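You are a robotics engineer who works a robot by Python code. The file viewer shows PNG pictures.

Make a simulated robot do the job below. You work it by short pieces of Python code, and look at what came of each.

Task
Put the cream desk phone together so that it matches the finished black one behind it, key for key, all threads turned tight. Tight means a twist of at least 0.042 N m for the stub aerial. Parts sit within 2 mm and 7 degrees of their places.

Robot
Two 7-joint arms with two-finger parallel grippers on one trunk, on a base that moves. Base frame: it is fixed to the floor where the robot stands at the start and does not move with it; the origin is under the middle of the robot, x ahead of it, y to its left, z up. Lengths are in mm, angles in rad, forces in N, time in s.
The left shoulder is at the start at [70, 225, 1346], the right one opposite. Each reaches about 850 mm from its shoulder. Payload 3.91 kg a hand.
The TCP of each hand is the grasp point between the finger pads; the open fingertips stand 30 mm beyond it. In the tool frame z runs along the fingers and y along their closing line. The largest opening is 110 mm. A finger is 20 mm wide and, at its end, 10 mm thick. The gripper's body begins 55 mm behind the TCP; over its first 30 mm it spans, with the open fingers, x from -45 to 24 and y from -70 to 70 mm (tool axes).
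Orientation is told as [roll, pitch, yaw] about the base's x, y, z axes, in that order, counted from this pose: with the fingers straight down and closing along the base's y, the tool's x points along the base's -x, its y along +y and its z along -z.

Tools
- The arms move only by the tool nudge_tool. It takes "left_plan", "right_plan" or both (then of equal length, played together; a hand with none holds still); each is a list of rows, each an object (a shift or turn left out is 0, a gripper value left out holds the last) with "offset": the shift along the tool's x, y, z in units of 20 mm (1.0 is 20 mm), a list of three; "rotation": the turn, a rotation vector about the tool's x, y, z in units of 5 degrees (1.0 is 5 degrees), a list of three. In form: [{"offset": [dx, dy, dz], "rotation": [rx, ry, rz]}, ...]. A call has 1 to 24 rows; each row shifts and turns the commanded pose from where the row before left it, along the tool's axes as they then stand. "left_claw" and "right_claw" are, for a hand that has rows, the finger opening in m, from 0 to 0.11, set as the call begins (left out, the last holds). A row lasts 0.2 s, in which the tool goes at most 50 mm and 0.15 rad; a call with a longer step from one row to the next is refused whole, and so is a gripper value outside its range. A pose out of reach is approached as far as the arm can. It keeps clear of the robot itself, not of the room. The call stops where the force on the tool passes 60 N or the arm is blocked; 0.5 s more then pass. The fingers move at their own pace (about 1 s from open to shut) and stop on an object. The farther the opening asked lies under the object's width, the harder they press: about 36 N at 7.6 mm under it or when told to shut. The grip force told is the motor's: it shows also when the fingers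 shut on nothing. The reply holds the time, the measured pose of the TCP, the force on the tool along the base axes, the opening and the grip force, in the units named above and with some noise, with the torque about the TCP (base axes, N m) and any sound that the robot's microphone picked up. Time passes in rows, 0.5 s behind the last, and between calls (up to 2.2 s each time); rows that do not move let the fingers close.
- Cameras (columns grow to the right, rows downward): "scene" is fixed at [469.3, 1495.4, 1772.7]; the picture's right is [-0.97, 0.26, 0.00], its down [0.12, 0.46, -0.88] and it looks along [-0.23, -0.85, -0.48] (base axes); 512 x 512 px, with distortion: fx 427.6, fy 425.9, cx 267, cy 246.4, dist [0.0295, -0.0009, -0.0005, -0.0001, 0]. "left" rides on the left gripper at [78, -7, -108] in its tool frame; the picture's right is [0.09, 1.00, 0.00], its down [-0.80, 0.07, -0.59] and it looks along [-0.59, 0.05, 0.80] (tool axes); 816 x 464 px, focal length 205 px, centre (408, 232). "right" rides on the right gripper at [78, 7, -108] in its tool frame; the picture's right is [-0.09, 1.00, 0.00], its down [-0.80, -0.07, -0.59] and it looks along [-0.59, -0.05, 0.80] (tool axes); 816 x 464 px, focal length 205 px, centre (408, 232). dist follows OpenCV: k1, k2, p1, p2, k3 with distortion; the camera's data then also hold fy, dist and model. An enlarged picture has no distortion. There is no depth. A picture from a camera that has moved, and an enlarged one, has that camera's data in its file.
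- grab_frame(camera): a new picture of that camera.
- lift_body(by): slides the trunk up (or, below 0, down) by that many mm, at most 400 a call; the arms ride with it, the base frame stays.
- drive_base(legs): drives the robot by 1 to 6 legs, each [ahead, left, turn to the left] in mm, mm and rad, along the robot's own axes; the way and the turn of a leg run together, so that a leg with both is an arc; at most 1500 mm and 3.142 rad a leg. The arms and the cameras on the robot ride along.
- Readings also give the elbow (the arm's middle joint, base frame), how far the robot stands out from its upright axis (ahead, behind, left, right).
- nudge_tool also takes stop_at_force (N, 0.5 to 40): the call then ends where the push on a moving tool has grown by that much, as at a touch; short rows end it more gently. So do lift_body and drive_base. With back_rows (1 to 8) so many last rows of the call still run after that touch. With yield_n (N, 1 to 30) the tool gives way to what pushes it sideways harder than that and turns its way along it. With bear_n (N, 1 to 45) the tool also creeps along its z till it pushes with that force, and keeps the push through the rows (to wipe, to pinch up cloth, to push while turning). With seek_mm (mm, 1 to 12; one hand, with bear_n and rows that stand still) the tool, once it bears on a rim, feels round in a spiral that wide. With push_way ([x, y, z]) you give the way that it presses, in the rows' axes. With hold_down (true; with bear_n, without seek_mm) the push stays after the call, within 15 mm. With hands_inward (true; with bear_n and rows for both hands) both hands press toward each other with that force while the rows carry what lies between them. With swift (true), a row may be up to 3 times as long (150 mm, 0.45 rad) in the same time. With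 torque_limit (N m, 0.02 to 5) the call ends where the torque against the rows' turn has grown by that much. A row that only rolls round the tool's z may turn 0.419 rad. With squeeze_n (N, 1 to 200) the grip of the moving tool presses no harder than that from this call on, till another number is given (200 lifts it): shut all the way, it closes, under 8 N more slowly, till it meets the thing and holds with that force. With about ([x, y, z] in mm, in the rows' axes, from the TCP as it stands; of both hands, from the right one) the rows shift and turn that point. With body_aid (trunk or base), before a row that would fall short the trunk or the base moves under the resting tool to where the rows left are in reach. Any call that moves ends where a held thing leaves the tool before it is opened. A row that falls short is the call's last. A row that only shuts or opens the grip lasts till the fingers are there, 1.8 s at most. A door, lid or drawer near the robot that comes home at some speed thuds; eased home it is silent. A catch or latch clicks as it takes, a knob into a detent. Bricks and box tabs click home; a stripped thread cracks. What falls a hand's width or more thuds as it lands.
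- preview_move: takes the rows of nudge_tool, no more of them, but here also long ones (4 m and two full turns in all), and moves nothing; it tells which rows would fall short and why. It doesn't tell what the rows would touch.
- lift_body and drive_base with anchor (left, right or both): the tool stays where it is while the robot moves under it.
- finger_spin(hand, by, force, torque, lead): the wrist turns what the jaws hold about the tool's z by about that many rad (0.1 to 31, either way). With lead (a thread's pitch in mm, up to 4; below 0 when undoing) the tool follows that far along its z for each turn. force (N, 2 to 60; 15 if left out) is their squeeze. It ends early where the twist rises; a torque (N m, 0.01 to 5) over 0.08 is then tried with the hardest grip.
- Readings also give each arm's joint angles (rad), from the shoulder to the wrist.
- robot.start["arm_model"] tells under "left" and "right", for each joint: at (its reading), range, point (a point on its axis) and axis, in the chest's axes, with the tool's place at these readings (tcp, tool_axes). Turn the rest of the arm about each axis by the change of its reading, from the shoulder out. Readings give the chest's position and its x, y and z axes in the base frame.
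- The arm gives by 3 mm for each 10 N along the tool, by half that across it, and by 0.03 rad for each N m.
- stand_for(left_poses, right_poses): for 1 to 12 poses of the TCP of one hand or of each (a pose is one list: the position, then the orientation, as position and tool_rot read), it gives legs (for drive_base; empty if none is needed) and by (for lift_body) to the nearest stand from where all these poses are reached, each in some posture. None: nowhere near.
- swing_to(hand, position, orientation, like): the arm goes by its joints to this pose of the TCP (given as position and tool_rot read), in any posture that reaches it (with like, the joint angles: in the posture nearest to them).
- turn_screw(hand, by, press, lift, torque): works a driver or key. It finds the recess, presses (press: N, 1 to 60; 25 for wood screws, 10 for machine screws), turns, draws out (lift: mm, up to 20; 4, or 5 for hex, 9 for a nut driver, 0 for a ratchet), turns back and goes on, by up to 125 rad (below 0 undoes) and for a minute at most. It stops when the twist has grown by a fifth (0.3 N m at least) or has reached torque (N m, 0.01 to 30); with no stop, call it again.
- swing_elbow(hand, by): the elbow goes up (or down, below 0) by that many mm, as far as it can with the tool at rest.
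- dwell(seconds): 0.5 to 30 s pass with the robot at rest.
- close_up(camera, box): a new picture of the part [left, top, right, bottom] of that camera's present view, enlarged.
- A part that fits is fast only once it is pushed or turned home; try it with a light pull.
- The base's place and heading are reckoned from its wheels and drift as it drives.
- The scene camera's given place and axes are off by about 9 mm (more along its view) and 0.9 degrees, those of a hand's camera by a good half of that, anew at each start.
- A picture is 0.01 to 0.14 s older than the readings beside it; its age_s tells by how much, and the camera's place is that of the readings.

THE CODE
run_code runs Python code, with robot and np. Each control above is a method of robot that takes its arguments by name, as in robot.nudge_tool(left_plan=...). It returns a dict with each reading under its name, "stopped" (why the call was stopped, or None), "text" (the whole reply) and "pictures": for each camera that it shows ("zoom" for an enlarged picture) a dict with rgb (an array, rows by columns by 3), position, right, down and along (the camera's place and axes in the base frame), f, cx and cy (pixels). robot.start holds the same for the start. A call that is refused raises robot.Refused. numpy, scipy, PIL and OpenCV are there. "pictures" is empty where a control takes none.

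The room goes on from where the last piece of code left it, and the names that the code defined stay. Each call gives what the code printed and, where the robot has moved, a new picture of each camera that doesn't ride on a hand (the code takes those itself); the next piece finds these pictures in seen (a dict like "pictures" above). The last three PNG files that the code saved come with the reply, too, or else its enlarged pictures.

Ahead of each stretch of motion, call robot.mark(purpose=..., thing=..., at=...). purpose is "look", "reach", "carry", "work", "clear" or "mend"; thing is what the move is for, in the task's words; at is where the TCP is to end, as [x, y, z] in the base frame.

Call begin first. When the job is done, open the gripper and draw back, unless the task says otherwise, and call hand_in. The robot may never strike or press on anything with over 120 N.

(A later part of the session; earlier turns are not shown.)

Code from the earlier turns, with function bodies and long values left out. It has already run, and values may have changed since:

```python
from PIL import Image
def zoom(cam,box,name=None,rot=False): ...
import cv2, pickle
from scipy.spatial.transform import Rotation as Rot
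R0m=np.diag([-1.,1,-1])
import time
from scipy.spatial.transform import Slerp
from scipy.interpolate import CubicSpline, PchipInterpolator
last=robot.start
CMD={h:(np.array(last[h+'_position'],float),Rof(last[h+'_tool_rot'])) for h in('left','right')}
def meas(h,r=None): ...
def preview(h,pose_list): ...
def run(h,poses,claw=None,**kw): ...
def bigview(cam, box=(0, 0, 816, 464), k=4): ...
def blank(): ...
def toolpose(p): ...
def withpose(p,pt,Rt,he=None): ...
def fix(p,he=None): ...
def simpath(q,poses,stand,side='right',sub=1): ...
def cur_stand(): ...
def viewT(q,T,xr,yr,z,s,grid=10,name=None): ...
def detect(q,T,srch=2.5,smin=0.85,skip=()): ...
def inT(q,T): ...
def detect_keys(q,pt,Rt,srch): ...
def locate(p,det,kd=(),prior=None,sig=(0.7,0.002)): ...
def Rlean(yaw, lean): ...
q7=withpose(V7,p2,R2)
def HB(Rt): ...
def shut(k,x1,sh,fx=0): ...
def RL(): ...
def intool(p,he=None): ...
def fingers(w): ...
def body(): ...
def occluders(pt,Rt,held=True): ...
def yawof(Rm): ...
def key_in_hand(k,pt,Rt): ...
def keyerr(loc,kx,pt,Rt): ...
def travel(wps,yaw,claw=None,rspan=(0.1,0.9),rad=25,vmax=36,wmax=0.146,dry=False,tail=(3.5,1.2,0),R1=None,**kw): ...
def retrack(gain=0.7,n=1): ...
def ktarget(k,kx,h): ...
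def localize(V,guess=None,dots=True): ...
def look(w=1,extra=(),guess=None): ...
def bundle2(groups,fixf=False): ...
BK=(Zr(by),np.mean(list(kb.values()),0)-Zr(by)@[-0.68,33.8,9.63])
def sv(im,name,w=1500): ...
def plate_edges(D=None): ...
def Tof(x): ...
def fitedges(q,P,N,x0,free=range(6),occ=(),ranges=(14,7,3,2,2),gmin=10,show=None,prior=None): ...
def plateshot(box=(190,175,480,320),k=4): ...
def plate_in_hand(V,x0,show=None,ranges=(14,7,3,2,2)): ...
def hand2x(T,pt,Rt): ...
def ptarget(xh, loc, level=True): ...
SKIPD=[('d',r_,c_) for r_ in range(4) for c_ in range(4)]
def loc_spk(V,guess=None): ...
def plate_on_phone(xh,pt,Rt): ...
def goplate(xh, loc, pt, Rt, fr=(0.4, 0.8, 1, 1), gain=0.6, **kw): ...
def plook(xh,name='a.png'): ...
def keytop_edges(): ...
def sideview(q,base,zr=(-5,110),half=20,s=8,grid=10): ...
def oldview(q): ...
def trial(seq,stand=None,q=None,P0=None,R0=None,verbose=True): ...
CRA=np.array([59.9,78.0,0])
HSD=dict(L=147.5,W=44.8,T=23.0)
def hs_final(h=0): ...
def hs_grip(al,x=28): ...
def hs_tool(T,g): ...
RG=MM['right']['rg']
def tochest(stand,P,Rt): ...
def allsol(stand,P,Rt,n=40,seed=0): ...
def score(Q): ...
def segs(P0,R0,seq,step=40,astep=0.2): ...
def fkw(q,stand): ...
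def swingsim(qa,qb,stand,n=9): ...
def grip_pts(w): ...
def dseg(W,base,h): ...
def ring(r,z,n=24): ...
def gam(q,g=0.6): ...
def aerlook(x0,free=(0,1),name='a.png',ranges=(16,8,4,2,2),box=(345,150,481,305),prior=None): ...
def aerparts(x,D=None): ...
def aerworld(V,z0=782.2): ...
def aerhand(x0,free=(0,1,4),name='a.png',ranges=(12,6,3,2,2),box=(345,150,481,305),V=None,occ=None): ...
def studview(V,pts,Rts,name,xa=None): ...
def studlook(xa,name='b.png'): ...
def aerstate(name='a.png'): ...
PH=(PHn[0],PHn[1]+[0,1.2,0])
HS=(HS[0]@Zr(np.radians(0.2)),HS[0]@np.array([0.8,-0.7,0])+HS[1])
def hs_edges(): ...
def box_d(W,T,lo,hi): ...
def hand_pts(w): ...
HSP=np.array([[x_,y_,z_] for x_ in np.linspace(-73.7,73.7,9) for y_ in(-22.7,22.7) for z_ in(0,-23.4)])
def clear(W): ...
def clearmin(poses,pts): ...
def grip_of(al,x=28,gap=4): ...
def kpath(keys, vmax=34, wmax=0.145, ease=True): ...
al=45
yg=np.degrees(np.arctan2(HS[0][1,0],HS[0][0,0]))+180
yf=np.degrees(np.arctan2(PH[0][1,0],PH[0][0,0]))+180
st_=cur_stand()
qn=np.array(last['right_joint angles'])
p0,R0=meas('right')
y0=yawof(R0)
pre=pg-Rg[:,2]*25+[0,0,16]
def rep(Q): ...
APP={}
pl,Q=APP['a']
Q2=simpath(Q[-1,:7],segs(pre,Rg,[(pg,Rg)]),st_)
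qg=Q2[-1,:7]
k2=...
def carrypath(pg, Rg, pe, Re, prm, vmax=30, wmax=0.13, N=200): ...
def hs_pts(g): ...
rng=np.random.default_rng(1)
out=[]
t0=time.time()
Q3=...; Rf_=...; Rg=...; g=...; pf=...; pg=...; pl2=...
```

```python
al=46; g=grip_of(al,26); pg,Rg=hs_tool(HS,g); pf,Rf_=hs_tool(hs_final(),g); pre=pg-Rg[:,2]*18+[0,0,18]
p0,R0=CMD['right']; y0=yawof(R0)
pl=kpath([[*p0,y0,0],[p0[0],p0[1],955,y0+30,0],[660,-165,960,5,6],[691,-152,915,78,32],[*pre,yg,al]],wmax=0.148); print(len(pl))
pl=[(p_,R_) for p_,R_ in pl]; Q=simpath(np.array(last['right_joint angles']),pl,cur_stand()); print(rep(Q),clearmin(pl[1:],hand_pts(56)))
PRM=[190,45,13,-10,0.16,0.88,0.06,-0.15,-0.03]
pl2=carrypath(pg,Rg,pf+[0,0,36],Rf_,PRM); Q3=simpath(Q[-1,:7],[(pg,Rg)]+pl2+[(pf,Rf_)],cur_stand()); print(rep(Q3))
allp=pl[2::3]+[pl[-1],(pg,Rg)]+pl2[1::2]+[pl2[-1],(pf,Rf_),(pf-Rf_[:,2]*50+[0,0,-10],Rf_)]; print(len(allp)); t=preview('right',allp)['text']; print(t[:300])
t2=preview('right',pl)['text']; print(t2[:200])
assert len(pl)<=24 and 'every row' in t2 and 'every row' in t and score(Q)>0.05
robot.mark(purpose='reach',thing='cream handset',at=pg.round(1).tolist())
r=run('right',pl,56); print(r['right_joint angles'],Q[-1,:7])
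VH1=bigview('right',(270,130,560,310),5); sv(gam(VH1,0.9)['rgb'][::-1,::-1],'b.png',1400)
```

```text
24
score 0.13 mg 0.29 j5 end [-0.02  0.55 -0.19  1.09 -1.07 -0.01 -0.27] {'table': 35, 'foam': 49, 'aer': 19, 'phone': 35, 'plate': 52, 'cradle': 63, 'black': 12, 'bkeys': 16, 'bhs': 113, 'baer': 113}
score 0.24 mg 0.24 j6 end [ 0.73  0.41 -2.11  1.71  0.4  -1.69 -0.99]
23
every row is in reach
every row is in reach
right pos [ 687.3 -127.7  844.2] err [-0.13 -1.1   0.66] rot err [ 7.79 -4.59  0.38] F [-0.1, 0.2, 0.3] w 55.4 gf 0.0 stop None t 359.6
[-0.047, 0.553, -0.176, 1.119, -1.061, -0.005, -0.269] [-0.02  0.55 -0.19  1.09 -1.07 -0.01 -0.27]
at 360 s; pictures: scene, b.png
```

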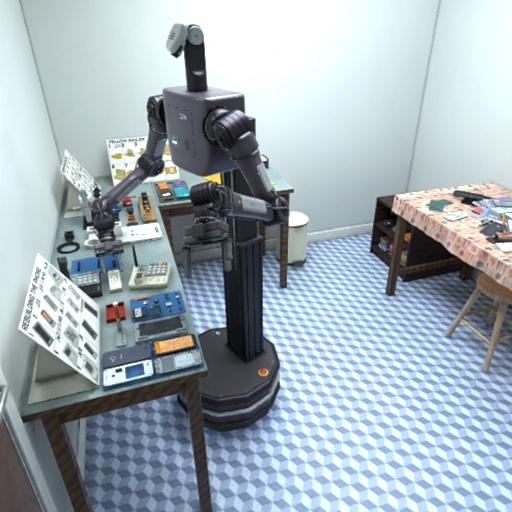

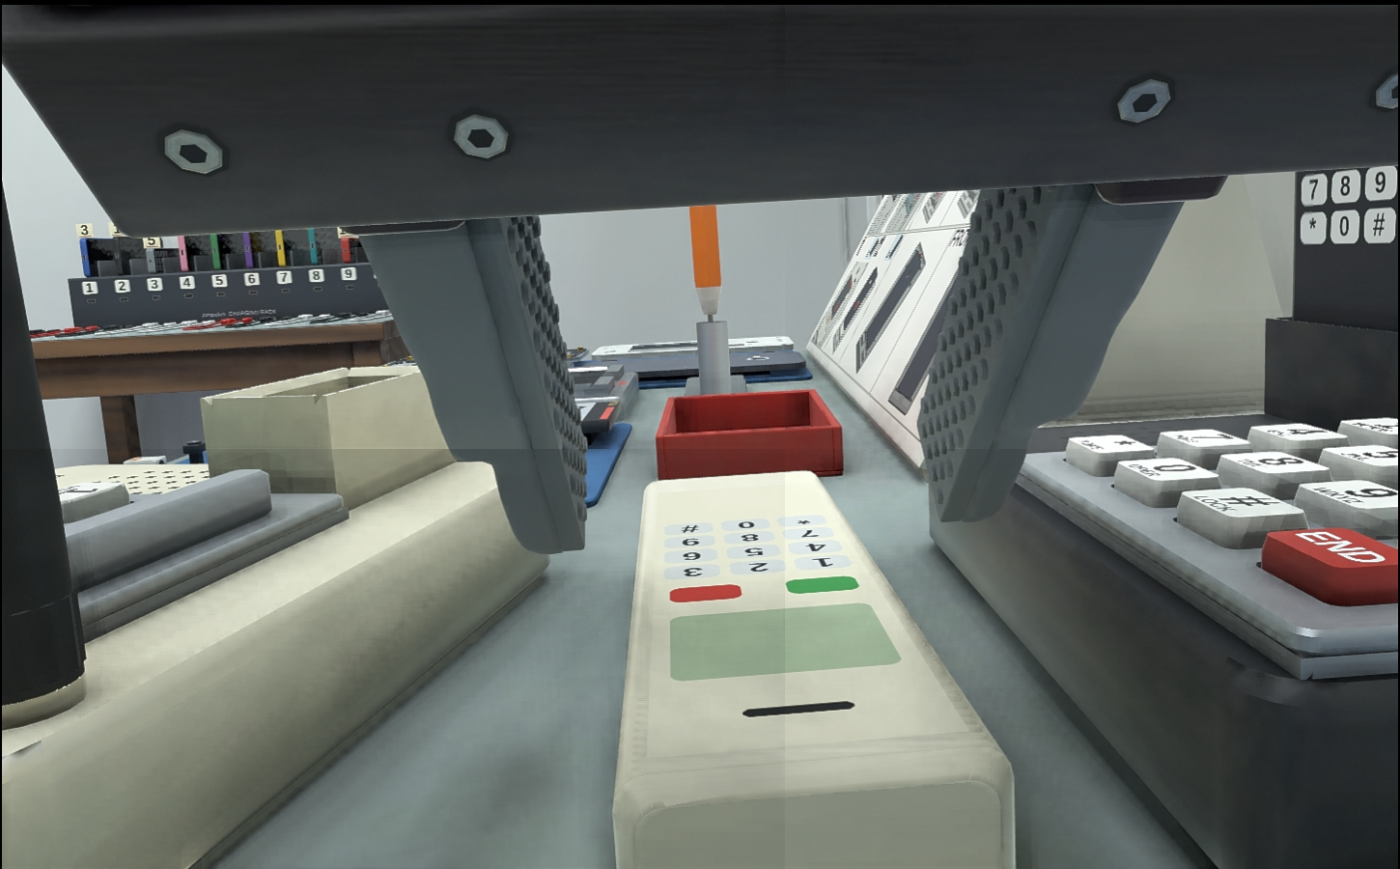

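```python
def hs_fit(V,T0,free=(0,1,2,3),name='a.png',ranges=(20,10,5,3,2,2),pose=None):
    # fit in the frame T0 (handset's expected frame, given in the world)
    q=inT(fix(V) if pose is None else withpose(V,*pose),T0); pt,Rt=pose or toolpose(V)
    occ=[(Vv@(Rt@R0m).T+pt-T0[1])@T0[0] for Vv in fingers(last['right_width'])]
    P,N=hs_edges(); m=P[:,0]>10; x=fitedges(q,P[m],N[m],np.zeros(6),free=[f for f in free if f<3],occ=occ,ranges=ranges[:3],gmin=7)[0]
    xr=fitedges(q,P,N,x,free=free,occ=occ,ranges=(4,3,2,2),gmin=7,show=name); T=Tof(xr[0])
    T=(T0[0]@T[0],T0[0]@T[1]+T0[1]); gt=(T[0].T@(pt-T[1]),T[0].T@Rt)
    print('  fit',xr[0][:3],np.degrees(xr[0][3:]),xr[1:],'\n  TCP in handset',gt[0],'rot vs plan',np.degrees(Rot.from_matrix(gt[1]@g[1].T).as_rotvec()))
    return T,gt
T_,gt=hs_fit(VH1,HS); T2,gt2=hs_fit(VH1,T_,free=range(6),name=None,ranges=(4,3,2))
print(g[0],toolpose(VH1)[0],CMD['right'][0])
```

```text
fit [2.7  1.05 1.06] [0.04 0.   0.  ] (0.15106666192695295, 224, 0.9375) 
  TCP in handset [38.26 -0.37 39.12] rot vs plan [ 0.31  0.37 -0.23]
  fit [ 0.15 -0.01  0.04] [-0.   -0.03 -0.05] (0.15535150306664686, 224, 0.9241071428571429) 
  TCP in handset [38.14 -0.38 39.05] rot vs plan [ 0.34  0.41 -0.22]
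[26.    0.    8.53] [ 688.38 -128.51  844.67] [ 687.43 -126.6   843.54]
at 360 s; pictures: a.png
```

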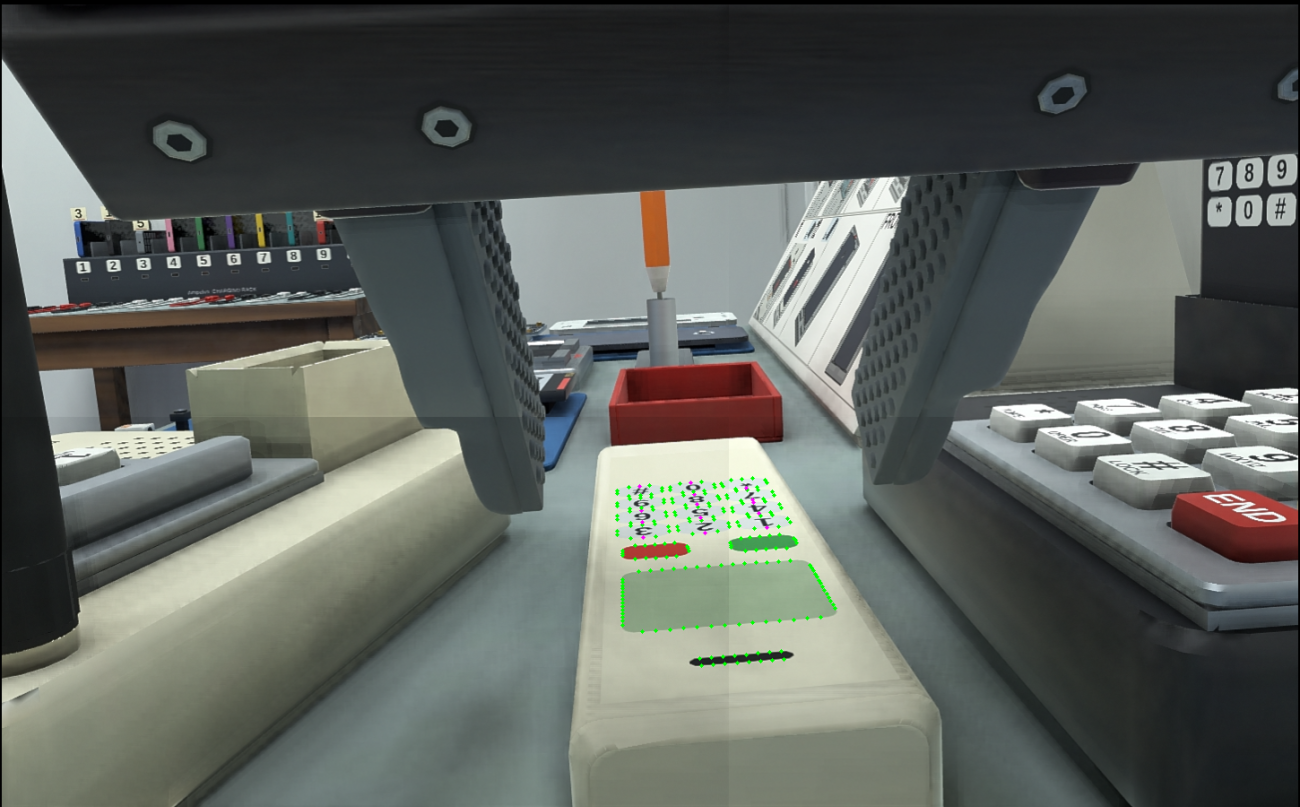

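```python
p,Rm=CMD['right']; d=T_[0]@(g[0]-gt[0]); print(d)
r=run('right',[(p+d*f,Rm) for f in (0.2,0.5,0.78,0.95,1,1)],stop_at_force=6)
assert not r['stopped']
VH2=bigview('right',(270,170,600,310),5); T3,gt3=hs_fit(VH2,T_,name='a.png',ranges=(10,5,3))
```

```text
[ -1.14  12.21 -30.58]
right pos [ 687.8 -114.5  813.4] err [ 1.51 -0.11  0.45] rot err [ 5.63 -3.48 -1.17] F [0.1, 0.3, -0.8] w 55.4 gf 0.0 stop None t 361.4
  fit [-0.29  0.86 -0.14] [-0.1  0.   0. ] (0.2018596152309523, 224, 0.9866071428571429) 
  TCP in handset [25.35  1.33  8.99] rot vs plan [ 0.28  0.34 -0.2 ]
at 361 s; pictures: scene, a.png
```

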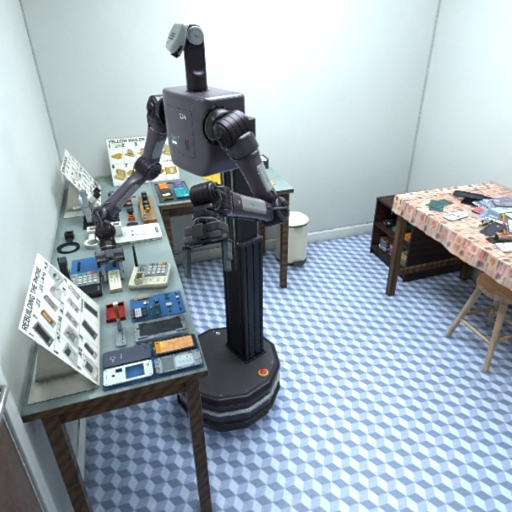

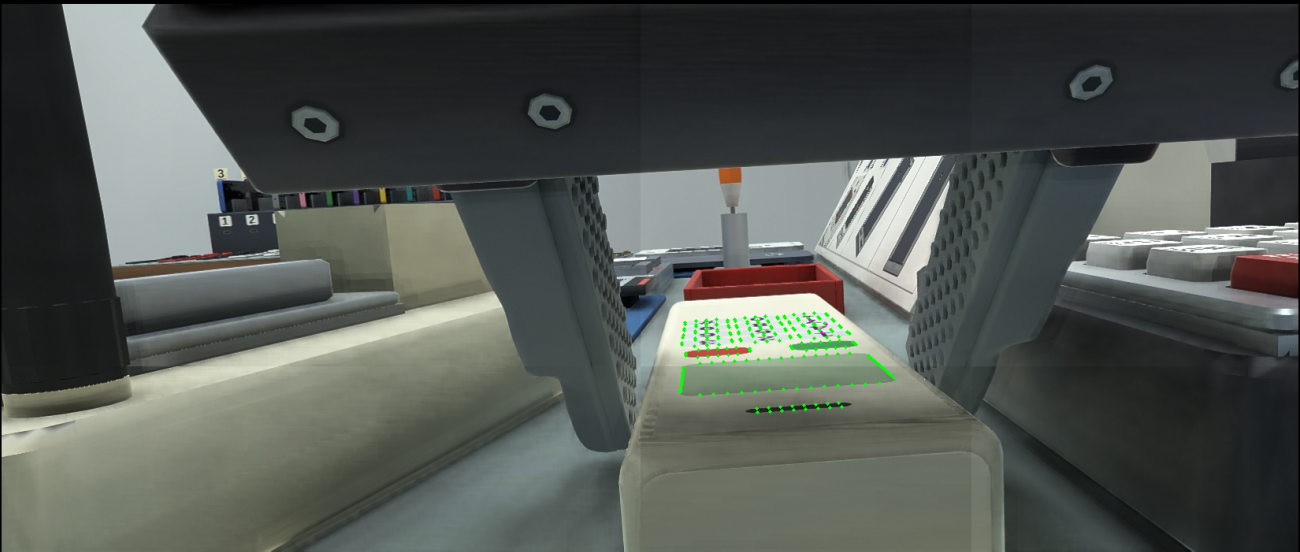

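```python
z=zoom('right',[500,190,636,267],'b.png',True)
p,Rm=CMD['right']
r=run('right',[(p,Rm)],0,squeeze_n=36); print(r.get('heard'))
VH3=bigview('right',(320,180,500,290),6); pt,Rt=toolpose(VH3)
T4=(Rt@gt3[1].T,pt-Rt@gt3[1].T@np.array([25.35,0,9.0]))
T4,gt4=hs_fit(VH3,T4,free=range(6),name='a.png',ranges=(8,5,3))
```

```text
right pos [ 688.5 -114.6  813.8] err [ 2.21 -0.21  0.85] rot err [ 5.19 -0.06 -0.56] F [-0.3, -0.1, 0.1] w 45.2 gf 35.8 stop None t 362.6
None
  fit [-0.38 -0.14 -0.09] [ 0.2   0.19 -0.04] (0.14823941848037808, 209, 0.9521531100478469) 
  TCP in handset [25.74  0.08  9.07] rot vs plan [ 0.09  0.38 -0.4 ]
at 363 s; pictures: scene, b.png, a.png
```

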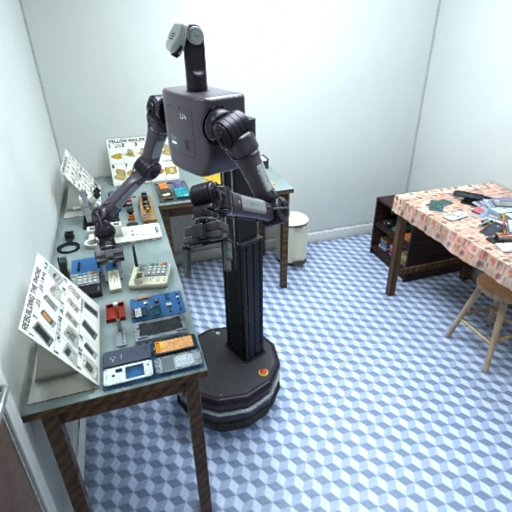

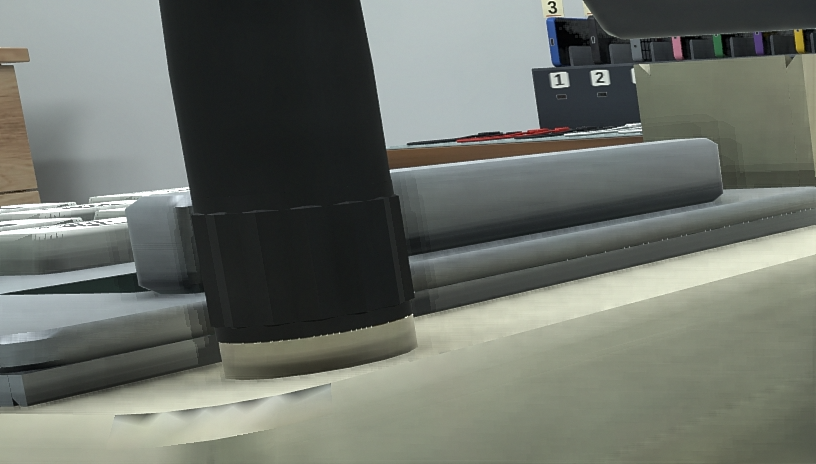

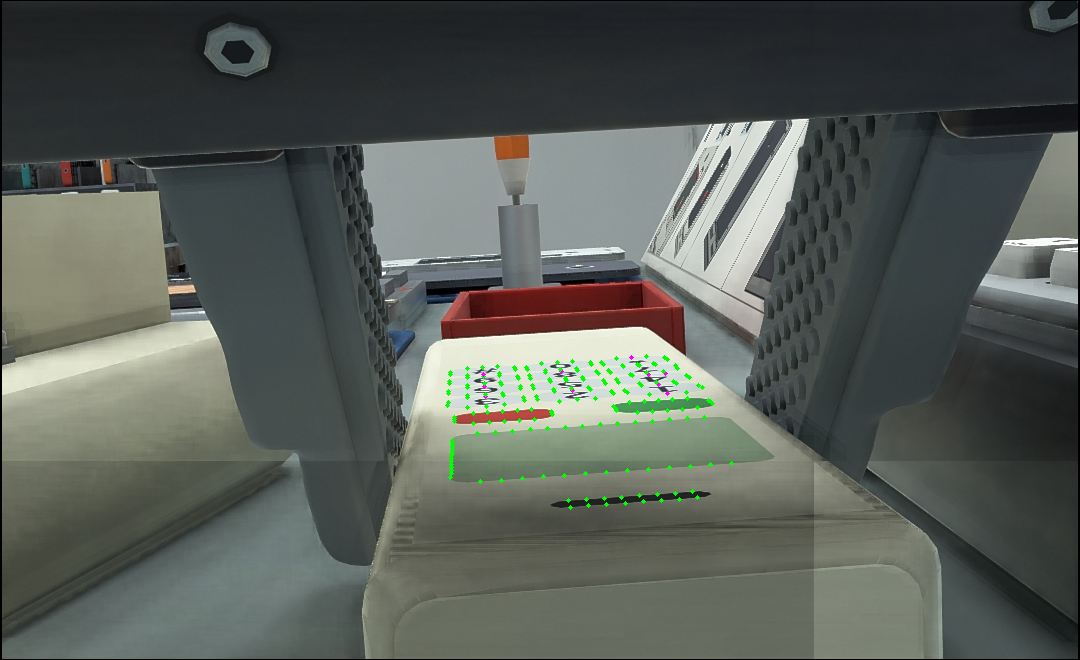

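```python
pf,Rf_=hs_tool(hs_final(),gt4); p0,R0=CMD['right']
pl2=carrypath(p0,R0,pf+[0,0,37],Rf_,PRM); pl2.append(pl2[-1]); Q3=simpath(np.array(last['right_joint angles']),pl2+[(pf,Rf_)],cur_stand()); print(len(pl2),rep(Q3))
print('hand',clearmin(pl2,hand_pts(45)),'\nhandset',clearmin(pl2[2:],hs_pts(gt4)))
t=preview('right',pl2)['text']; print(t[:200]); assert 'every row' in t and score(Q3)>0.1 and len(pl2)<=24
robot.mark(purpose='carry',thing='cream handset',at=pf.round(1).tolist())
r=run('right',pl2); print(r['right_joint angles'],r.get('heard'))
VH4=bigview('right',(250,130,600,310),6); sv(gam(VH4,0.9)['rgb'][::-1,::-1],'b.png',1500)
pt,Rt=toolpose(VH4); T5=(Rt@gt4[1].T,pt-Rt@gt4[1].T@gt4[0])
T5,gt5=hs_fit(VH4,T5,free=range(6),name=None,ranges=(8,5,3))
```

```text
22 score 0.24 mg 0.24 j6 end [ 0.73  0.42 -2.11  1.72  0.42 -1.68 -1.  ]
hand {'table': 16, 'foam': 30, 'aer': 18, 'phone': 33, 'plate': 47, 'cradle': 59, 'black': 16, 'bkeys': 22, 'bhs': 107, 'baer': 113} 
handset {'table': 66, 'foam': 77, 'aer': 58, 'phone': 37, 'plate': 23, 'cradle': 11, 'black': 49, 'bkeys': 43, 'bhs': 126, 'baer': 164}
every row is in reach
right pos [563.5 -34.3 945.9] err [ 1.44  1.17 -0.18] rot err [ 2.11 -2.01 -6.36] F [0.0, -0.4, -1.7] w 45.2 gf 35.8 stop None t 367.1
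[0.798, 0.452, -2.112, 1.855, 0.398, -1.768, -0.993] None
  fit [-0.07 -0.    0.01] [-0.03 -0.02 -0.03] (0.15183511327310095, 197, 0.9543147208121827) 
  TCP in handset [25.81  0.09  9.04] rot vs plan [ 0.11  0.41 -0.38]
at 367 s; pictures: scene, b.png
```

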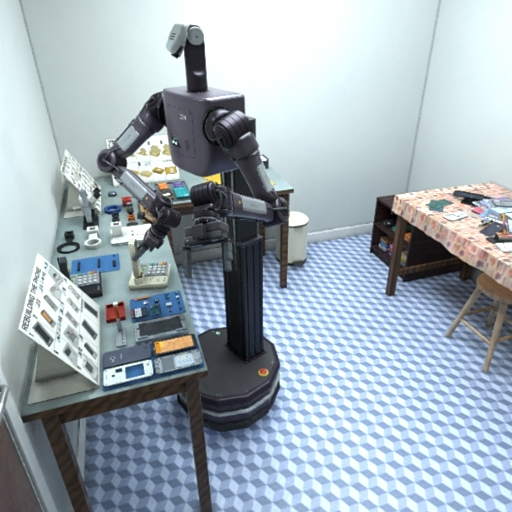

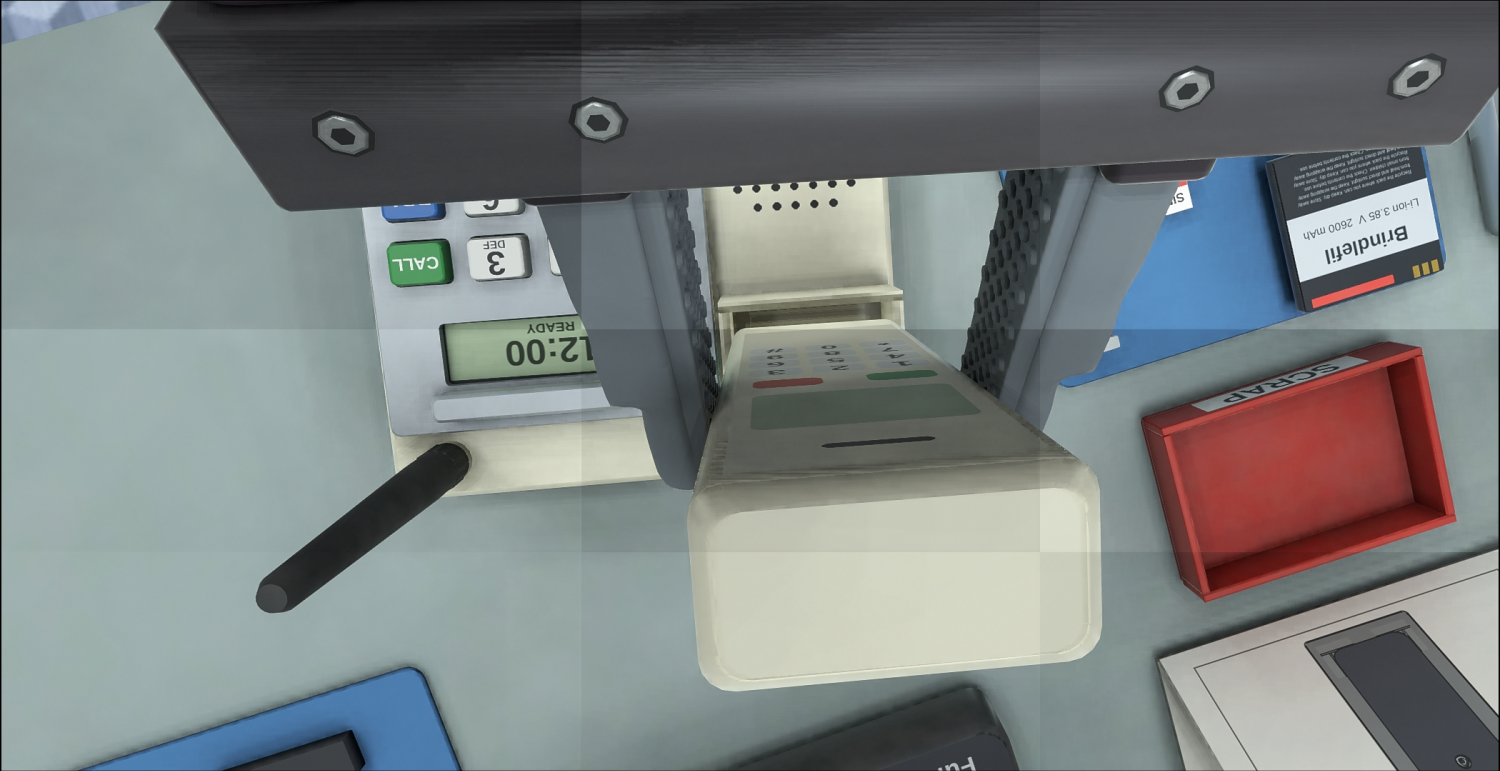

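```python
def hs_loc(V,guess=None):
    pt0,Rt0=toolpose(V); pt,Rt=guess or (pt0,Rt0)
    kd=detect_keys(withpose(V,pt,Rt),pt,Rt,5); print('  keys',len(kd))
    if len(kd): pt,Rt,info=locate(V,[],kd,prior=(pt,Rt0),sig=(2.5,0.002))
    for s_ in (2.2,1.0):
        q=withpose(V,pt,Rt); det=detect(q,PH,skip=SKIPD,srch=s_); kd=detect_keys(q,pt,Rt,1.5)
        pt,Rt,info=locate(V,det,kd,prior=(pt0,Rt0),sig=(2.5,0.004))
    return pt,Rt,info
def hs_state(V,gt,pt,Rt,name='a.png'):
    T=(Rt@gt[1].T,pt-Rt@gt[1].T@gt[0]); Tf_=hs_final()
    foot=PH[0].T@(T[0]@np.array([-HSD['L']/2,0,-HSD['T']/2])+T[1]-PH[1])-CRA
    e=np.degrees(PH[0].T@Rot.from_matrix(T[0]@Tf_[0].T).as_rotvec()); print('  foot vs cradle',foot,'rot (phone axes)',e)
    q=gam(withpose(V,pt,Rt),0.8); s=14; xr=(36,62); yr=(44,112); ims=[]
    for z,rects in((26,[(44.5,75.3,51.5,104.5),(47.4,72.4,54.5,101.5)]),(max(26,foot[2]+3),[(59.9-11.7,59.9+11.7,78-22.7,78+22.7)])):
        im=viewT(q,PH,xr,yr,z,s,0)
        for a,b,c,d in rects: cv2.rectangle(im,(int((yr[1]-d)*s),int((xr[1]-b)*s)),(int((yr[1]-c)*s),int((xr[1]-a)*s)),(0,255,0),1)
        ims.append(im)
    Image.fromarray(np.vstack(ims)).save(name); return foot,e
pt,Rt,info=hs_loc(VH4); print(pt,toolpose(VH4)[0],info,np.degrees(Rot.from_matrix(Rt@toolpose(VH4)[1].T).as_rotvec()))
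foot,e=hs_state(VH4,gt5,pt,Rt)
viewT(withpose(VH4,pt,Rt),PH,(0,105),(-55,110),5.7,7,10,'b.png')
```

```text
keys 1
[564.34 -35.9  945.2 ] [564.44 -34.75 945.1 ] {'n': (5, 1), 'rms': 0.4, 'd': [-0.1, -1.1, 0.1], 'sd': [0.54, 0.54, 0.47]} [ 0.    0.   -0.05]
  foot vs cradle [ 2.42  0.18 36.08] rot (phone axes) [ 0.22 -0.08 -0.31]
at 367 s; pictures: a.png, b.png
```

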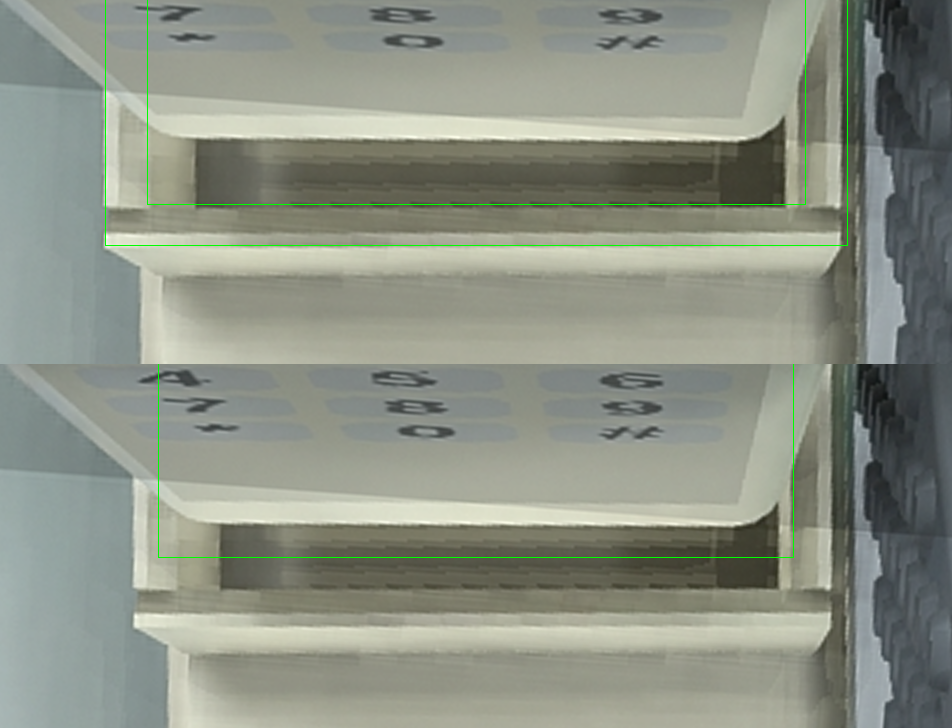

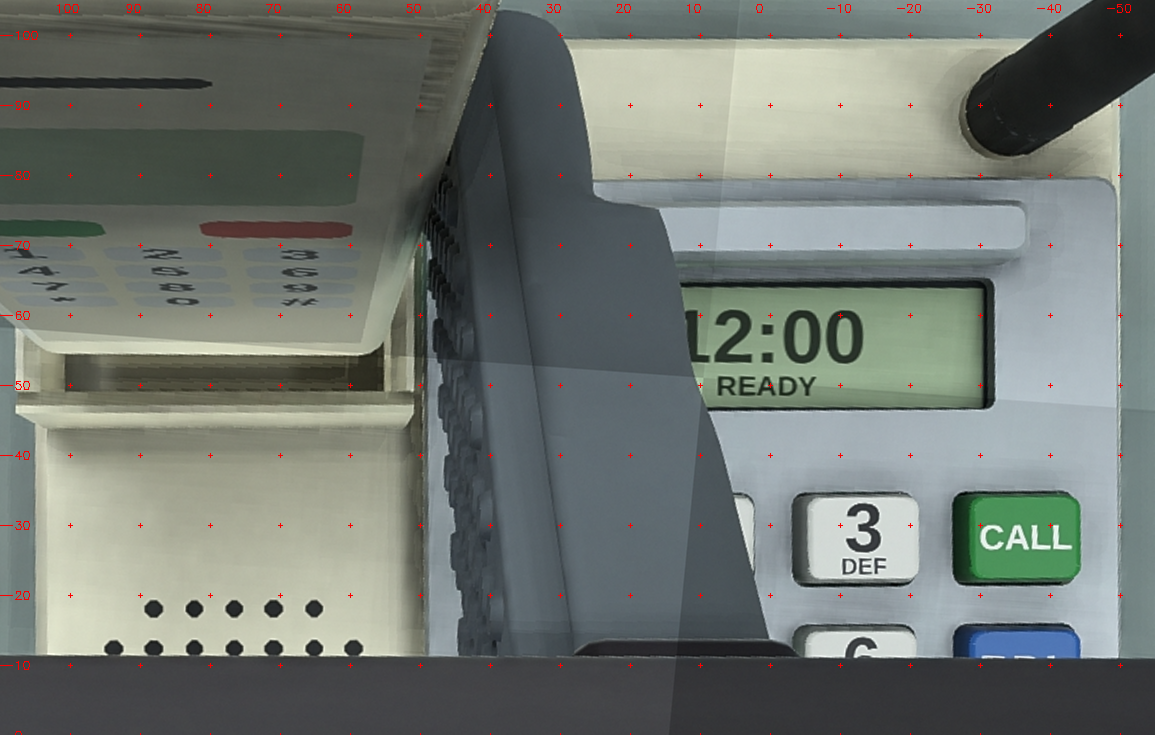

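```python
p,Rm=CMD['right']; lat=PH[0]@np.array([-2.35,0.0,0]); dR=Rot.from_rotvec(PH[0]@np.radians([-0.15,0,0.25])).as_matrix(); Rn=dR@Rm
# the turn is about the foot
arm=np.array([0,0,99.]); lat=lat+(dR@arm-arm)
r=run('right',[(p+lat*f+[0,0,-z],Rn) for f,z in ((0.7,2.5),(1,6),(1,9),(1,11),(1,11.5))],stop_at_force=4)
def hs_look(gt):
    V=bigview('right',(330,170,560,290),6); pt,Rt,info=hs_loc(V); print('  ',pt,info)
    T=(Rt@gt[1].T,pt-Rt@gt[1].T@gt[0]); T,gt=hs_fit(V,T,free=range(6),name=None,ranges=(6,4,3),pose=(pt,Rt))
    foot,e=hs_state(V,gt,pt,Rt); return V,gt,pt,Rt,foot,e
VH5,gt6,pt,Rt,foot,e=hs_look(gt5)
```

```text
right pos [561.6 -35.  934.2] err [ 1.82 -0.15 -0.38] rot err [ 5.02 -0.41  0.28] F [0.0, -0.3, -1.5] w 45.2 gf 35.9 stop None t 368.4
  keys 1
   [561.31 -34.89 933.58] {'n': (12, 1), 'rms': 0.5, 'd': [1.2, -0.7, 0.0], 'sd': [0.49, 0.46, 0.38]}
  fit [-0.05  0.01 -0.01] [-0.01  0.02  0.  ] (0.18479851080481197, 204, 0.9313725490196079) 
  TCP in handset [25.86  0.09  9.06] rot vs plan [ 0.09  0.4  -0.37]
  foot vs cradle [-1.11  0.89 24.33] rot (phone axes) [0.22 0.15 0.18]
at 368 s; pictures: scene, a.png
```

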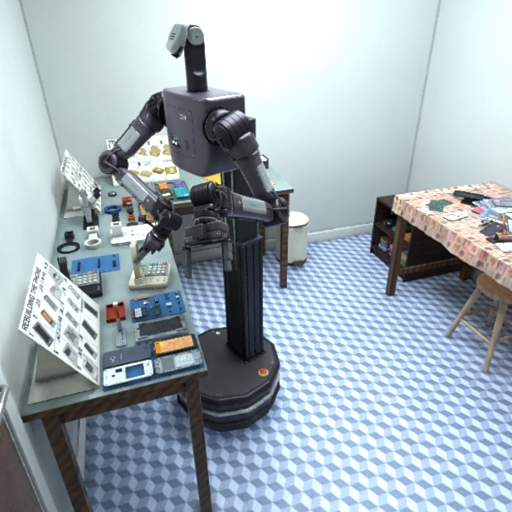

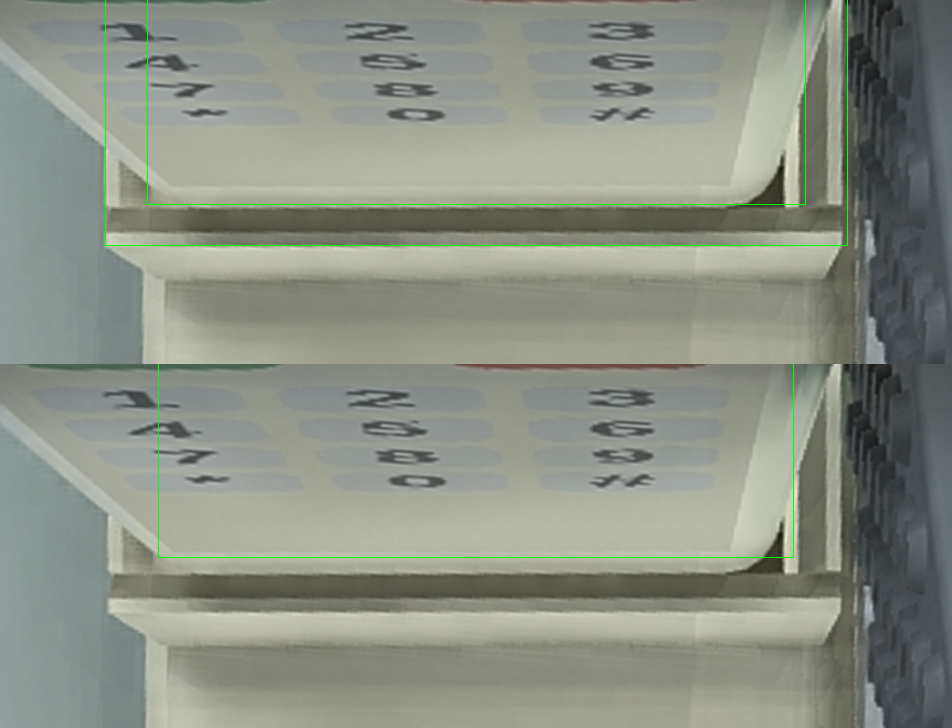

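```python
p,Rm=CMD['right']; lat=PH[0]@np.array([0.8,-0.55,0])
r=run('right',[(p+lat+[0,0,-z],Rm) for z in (1.5,4,8,12,16,19.5,22,23.5,24.7,25.8,26.8,27.8)],stop_at_force=5); print(r.get('heard'))
VH6,gt7,pt,Rt,foot,e=hs_look(gt6); sv(gam(VH6,0.9)['rgb'][::-1,::-1],'b.png',1380)
```

```text
right pos [560.6 -35.4 911.9] err [0.11 0.12 5.12] rot err [ 0.84 -3.81  0.83] F [0.3, 0.3, -1.7] w 45.2 gf 36.3 stop stopped in row 10 (right hand): the force on the tool changed by as much as was asked; the commanded pose now lies on the row's line, as far along as the tool got t 370.9
None
  keys 2
   [561.51 -35.67 911.65] {'n': (12, 2), 'rms': 0.8, 'd': [-0.5, -1.4, -0.4], 'sd': [0.4, 0.38, 0.31]}
  fit [-0.05 -0.01  0.  ] [-0.01 -0.01  0.02] (0.16438130628533787, 206, 0.9611650485436893) 
  TCP in handset [25.91  0.1   9.06] rot vs plan [ 0.1   0.38 -0.35]
  foot vs cradle [-0.41 -0.04  2.42] rot (phone axes) [ 0.13 -0.06  0.07]
at 371 s; pictures: scene, a.png, b.png
```

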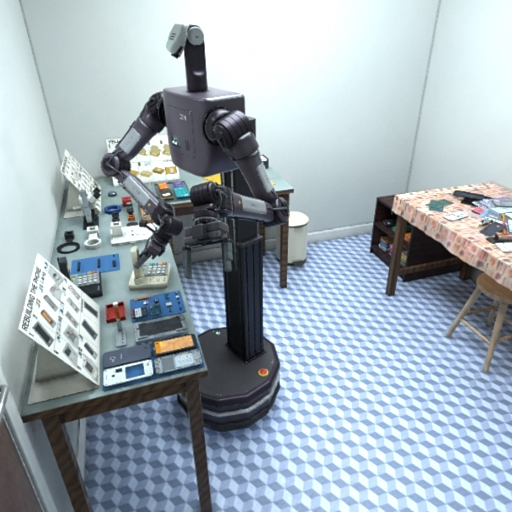

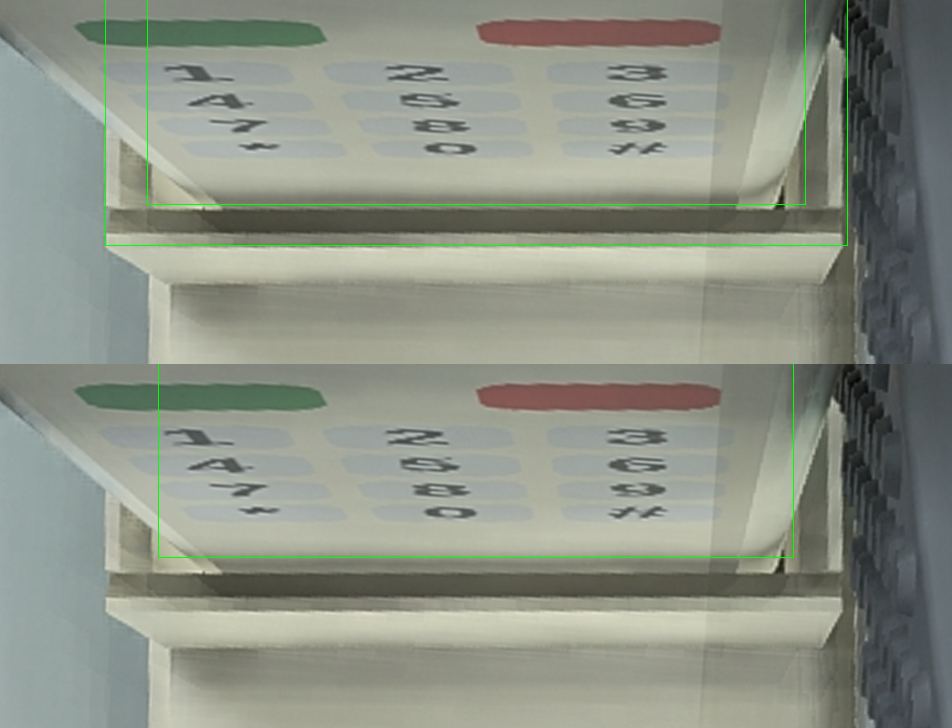

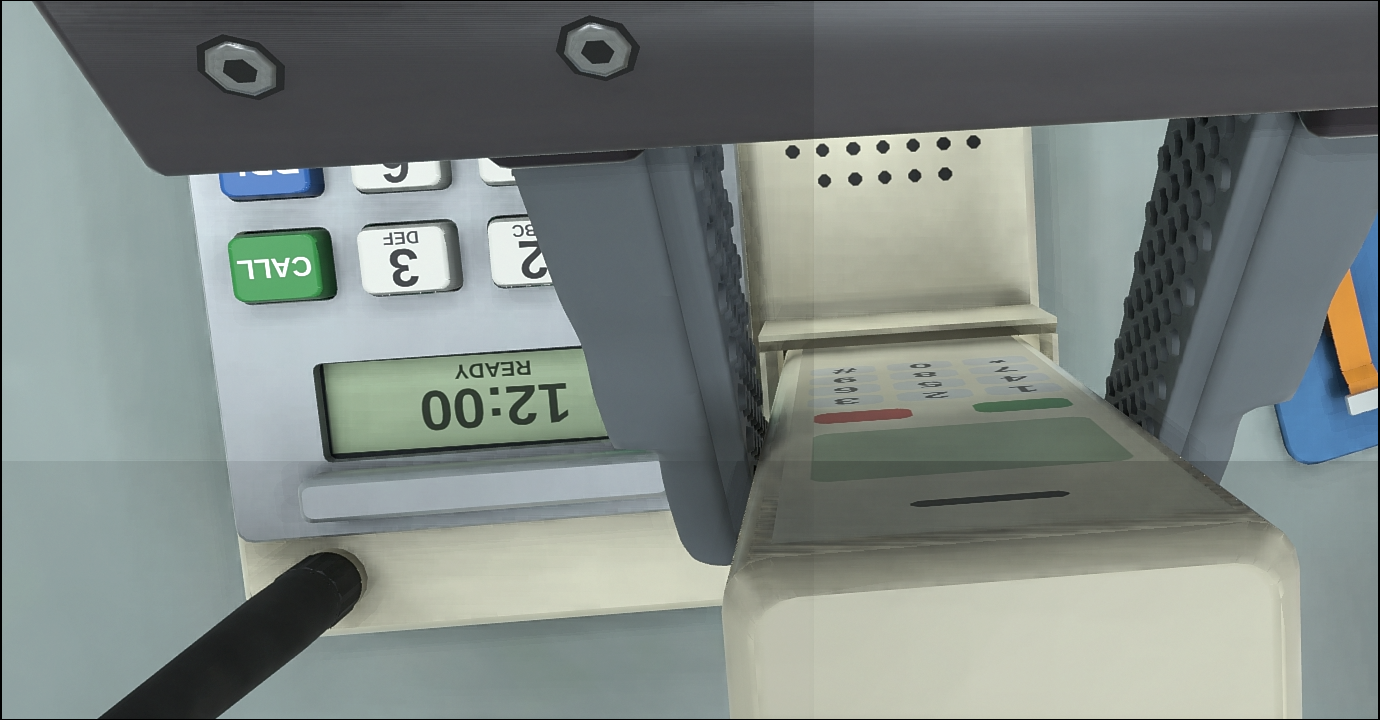

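```python
def faceT(T):  # frame on the standing handset's face: x up from the housing
    return (T[0]@np.array([[0,0,-1],[0,1,0],[1,0,0.]]),T[0]@(CRA+[-HSD['T']/2,0,0])+T[1])
ims=[viewT(gam(v,0.7),faceT(BK),(-5,155),(-35,35),0,6,10) for v in (q7,fix(VH1))]
Image.fromarray(np.hstack(ims)).save('a.png')
Tb=faceT(BK); Tb=(Tb[0],Tb[1]+[0,0,73.7])
xr=fitedges(gam(inT(q7,Tb),0.7),*hs_edges(),np.zeros(6),free=(0,1,2),ranges=(24,12,6,3,2),gmin=8); print(xr)
```

```text
(array([ 1.33, -1.19,  1.22,  0.  ,  0.  ,  0.  ]), 0.5595014223954546, 200, 0.865)
at 371 s; pictures: a.png
```

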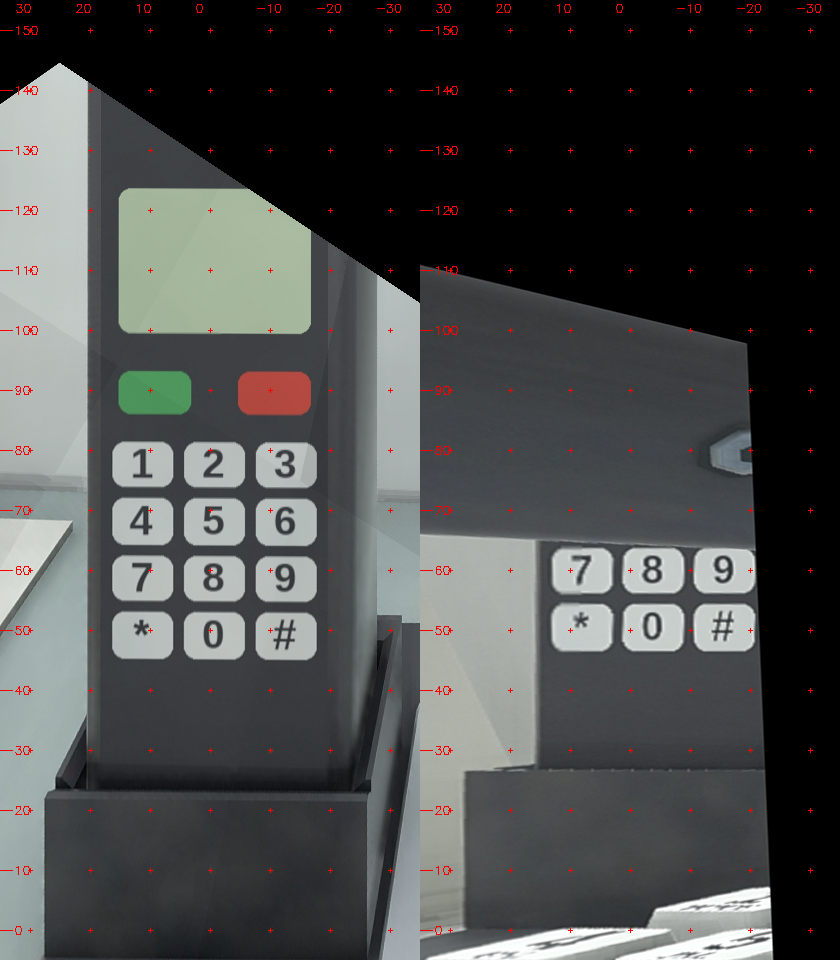

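```python
p,Rm=CMD['right']
r=run('right',[(p+[0,0,-z],Rm) for z in (0.9,1.6,1.6,1.6)]); print(r.get('heard'),r.get('right_mean force'))
VH7,gt8,pt,Rt,foot,e=hs_look(gt7); blank()
p,Rm=CMD['right']; yf2=yawof(Rm)%360; print(yf2,np.degrees(Rot.from_matrix(Rlean(yf2,al-90)@Rm.T).as_rotvec()))
Xd=PH[0][:,0]
for end,le in ((p-Xd*95+[0,0,60],-15),(p-Xd*90+[0,-40,70],-10),(p-Xd*80+[0,-20,80],-5)):
    plr=kpath([[*p,yf2,al-90],[*(p-Xd*35+[0,0,14]),yf2,al-90+6],[*end,yf2,le]],vmax=30)
    Q=simpath(np.array(last['right_joint angles']),plr,cur_stand()); W=[hand_pts(62)@R_.T+p_ for p_,R_ in plr]
    print(len(plr),rep(Q),[round(box_d(w,PH,(48.2,55.3,0),(71.6,100.7,149))) for w in W],clearmin(plr,hand_pts(62)),preview('right',plr)['text'][:100])
```

```text
right pos [560.6 -35.1 911.8] err [0.  0.3 1.5] rot err [-1.43  0.22 -1.39] F [-1.2, 0.2, 3.9] w 45.2 gf 35.9 stop None t 371.8
None [-0.99, -0.28, 4.43]
  keys 2
   [561.42 -35.3  911.49] {'n': (12, 2), 'rms': 0.8, 'd': [-0.4, -1.6, -0.5], 'sd': [0.4, 0.4, 0.31]}
  fit [-0. -0. -0.] [-0.01  0.02  0.  ] (0.17346372077554434, 208, 0.9615384615384616) 
  TCP in handset [25.91  0.11  9.06] rot vs plan [ 0.08  0.38 -0.35]
  foot vs cradle [-0.4   0.13  2.3 ] rot (phone axes) [ 0.04 -0.15  0.07]
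171.6318198456129 [-0.35 -0.12 -0.  ]
6 score 0.30 mg 0.30 j6 end [ 0.23  0.56 -1.52  2.07  0.44 -1.66 -1.48] [8, 25, 50, 72, 84, 88] {'table': 105, 'foam': 205, 'aer': 74, 'phone': 76, 'plate': 61, 'cradle': 51, 'black': 168, 'bkeys': 180, 'bhs': 237, 'baer': 305} every row is in reach
7 score 0.30 mg 0.30 j6 end [ 0.01  0.68 -1.31  2.19  0.51 -1.6  -1.69] [7, 22, 43, 60, 72, 78, 80] {'table': 105, 'foam': 204, 'aer': 75, 'phone': 76, 'plate': 61, 'cradle': 50, 'black': 167, 'bkeys': 179, 'bhs': 236, 'baer': 304} every row is in reach
7 score 0.30 mg 0.30 j6 end [-0.15  0.55 -1.06  2.18  0.51 -1.65 -1.91] [8, 26, 46, 61, 71, 74, 75] {'table': 105, 'foam': 205, 'aer': 75, 'phone': 76, 'plate': 61, 'cradle': 51, 'black': 169, 'bkeys': 180, 'bhs': 237, 'baer': 306} every row is in reach
at 372 s; pictures: scene, a.png
```

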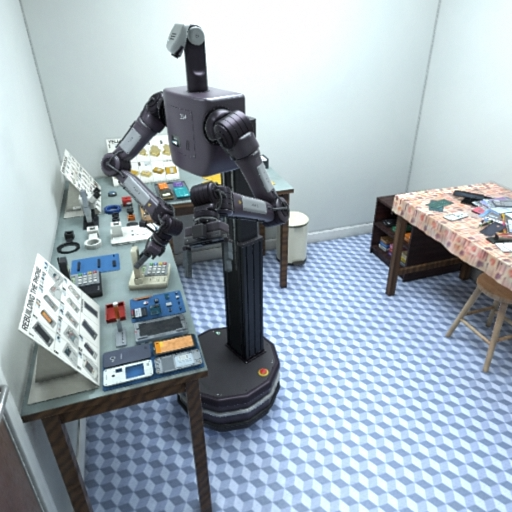

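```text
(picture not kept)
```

```python
p,Rm=CMD['right']
robot.mark(purpose='work',thing='cream handset',at=(p+[0,0,-1]).round(1).tolist())
r=run('right',[(p+[0,0,-z],Rm) for z in (0.8,1.6,2.4,3.2,4.0,4.0,4.0)],stop_at_force=14); print(r.get('heard'),r.get('right_mean force'),r['right_torque'])
VH8,gt9,pt,Rt,foot,e=hs_look(gt8); sv(gam(VH8,0.9)['rgb'][::-1,::-1],'b.png',1380)
```

```text
right pos [559.8 -35.1 912.3] err [-0.8  0.3  6. ] rot err [-1.62 -5.82 -2.69] F [-1.1, 0.4, 0.4] w 45.2 gf 35.9 stop stopped in row 6 (right hand): the force on the tool changed by as much as was asked; the commanded pose now lies on the row's line, as far along as the tool got t 373.5
None None [0.05, 0.12, 0.02]
  keys 2
   [560.89 -35.14 911.56] {'n': (12, 2), 'rms': 0.8, 'd': [-0.4, -1.9, -0.1], 'sd': [0.4, 0.38, 0.31]}
  fit [0.01 0.   0.01] [ 0.01 -0.    0.01] (0.16894790517534772, 205, 0.9560975609756097) 
  TCP in handset [25.89  0.1   9.06] rot vs plan [ 0.08  0.37 -0.36]
  foot vs cradle [-0.41  0.25  2.5 ] rot (phone axes) [ 0.06 -0.47  0.05]
at 374 s; pictures: scene, a.png, b.png
```

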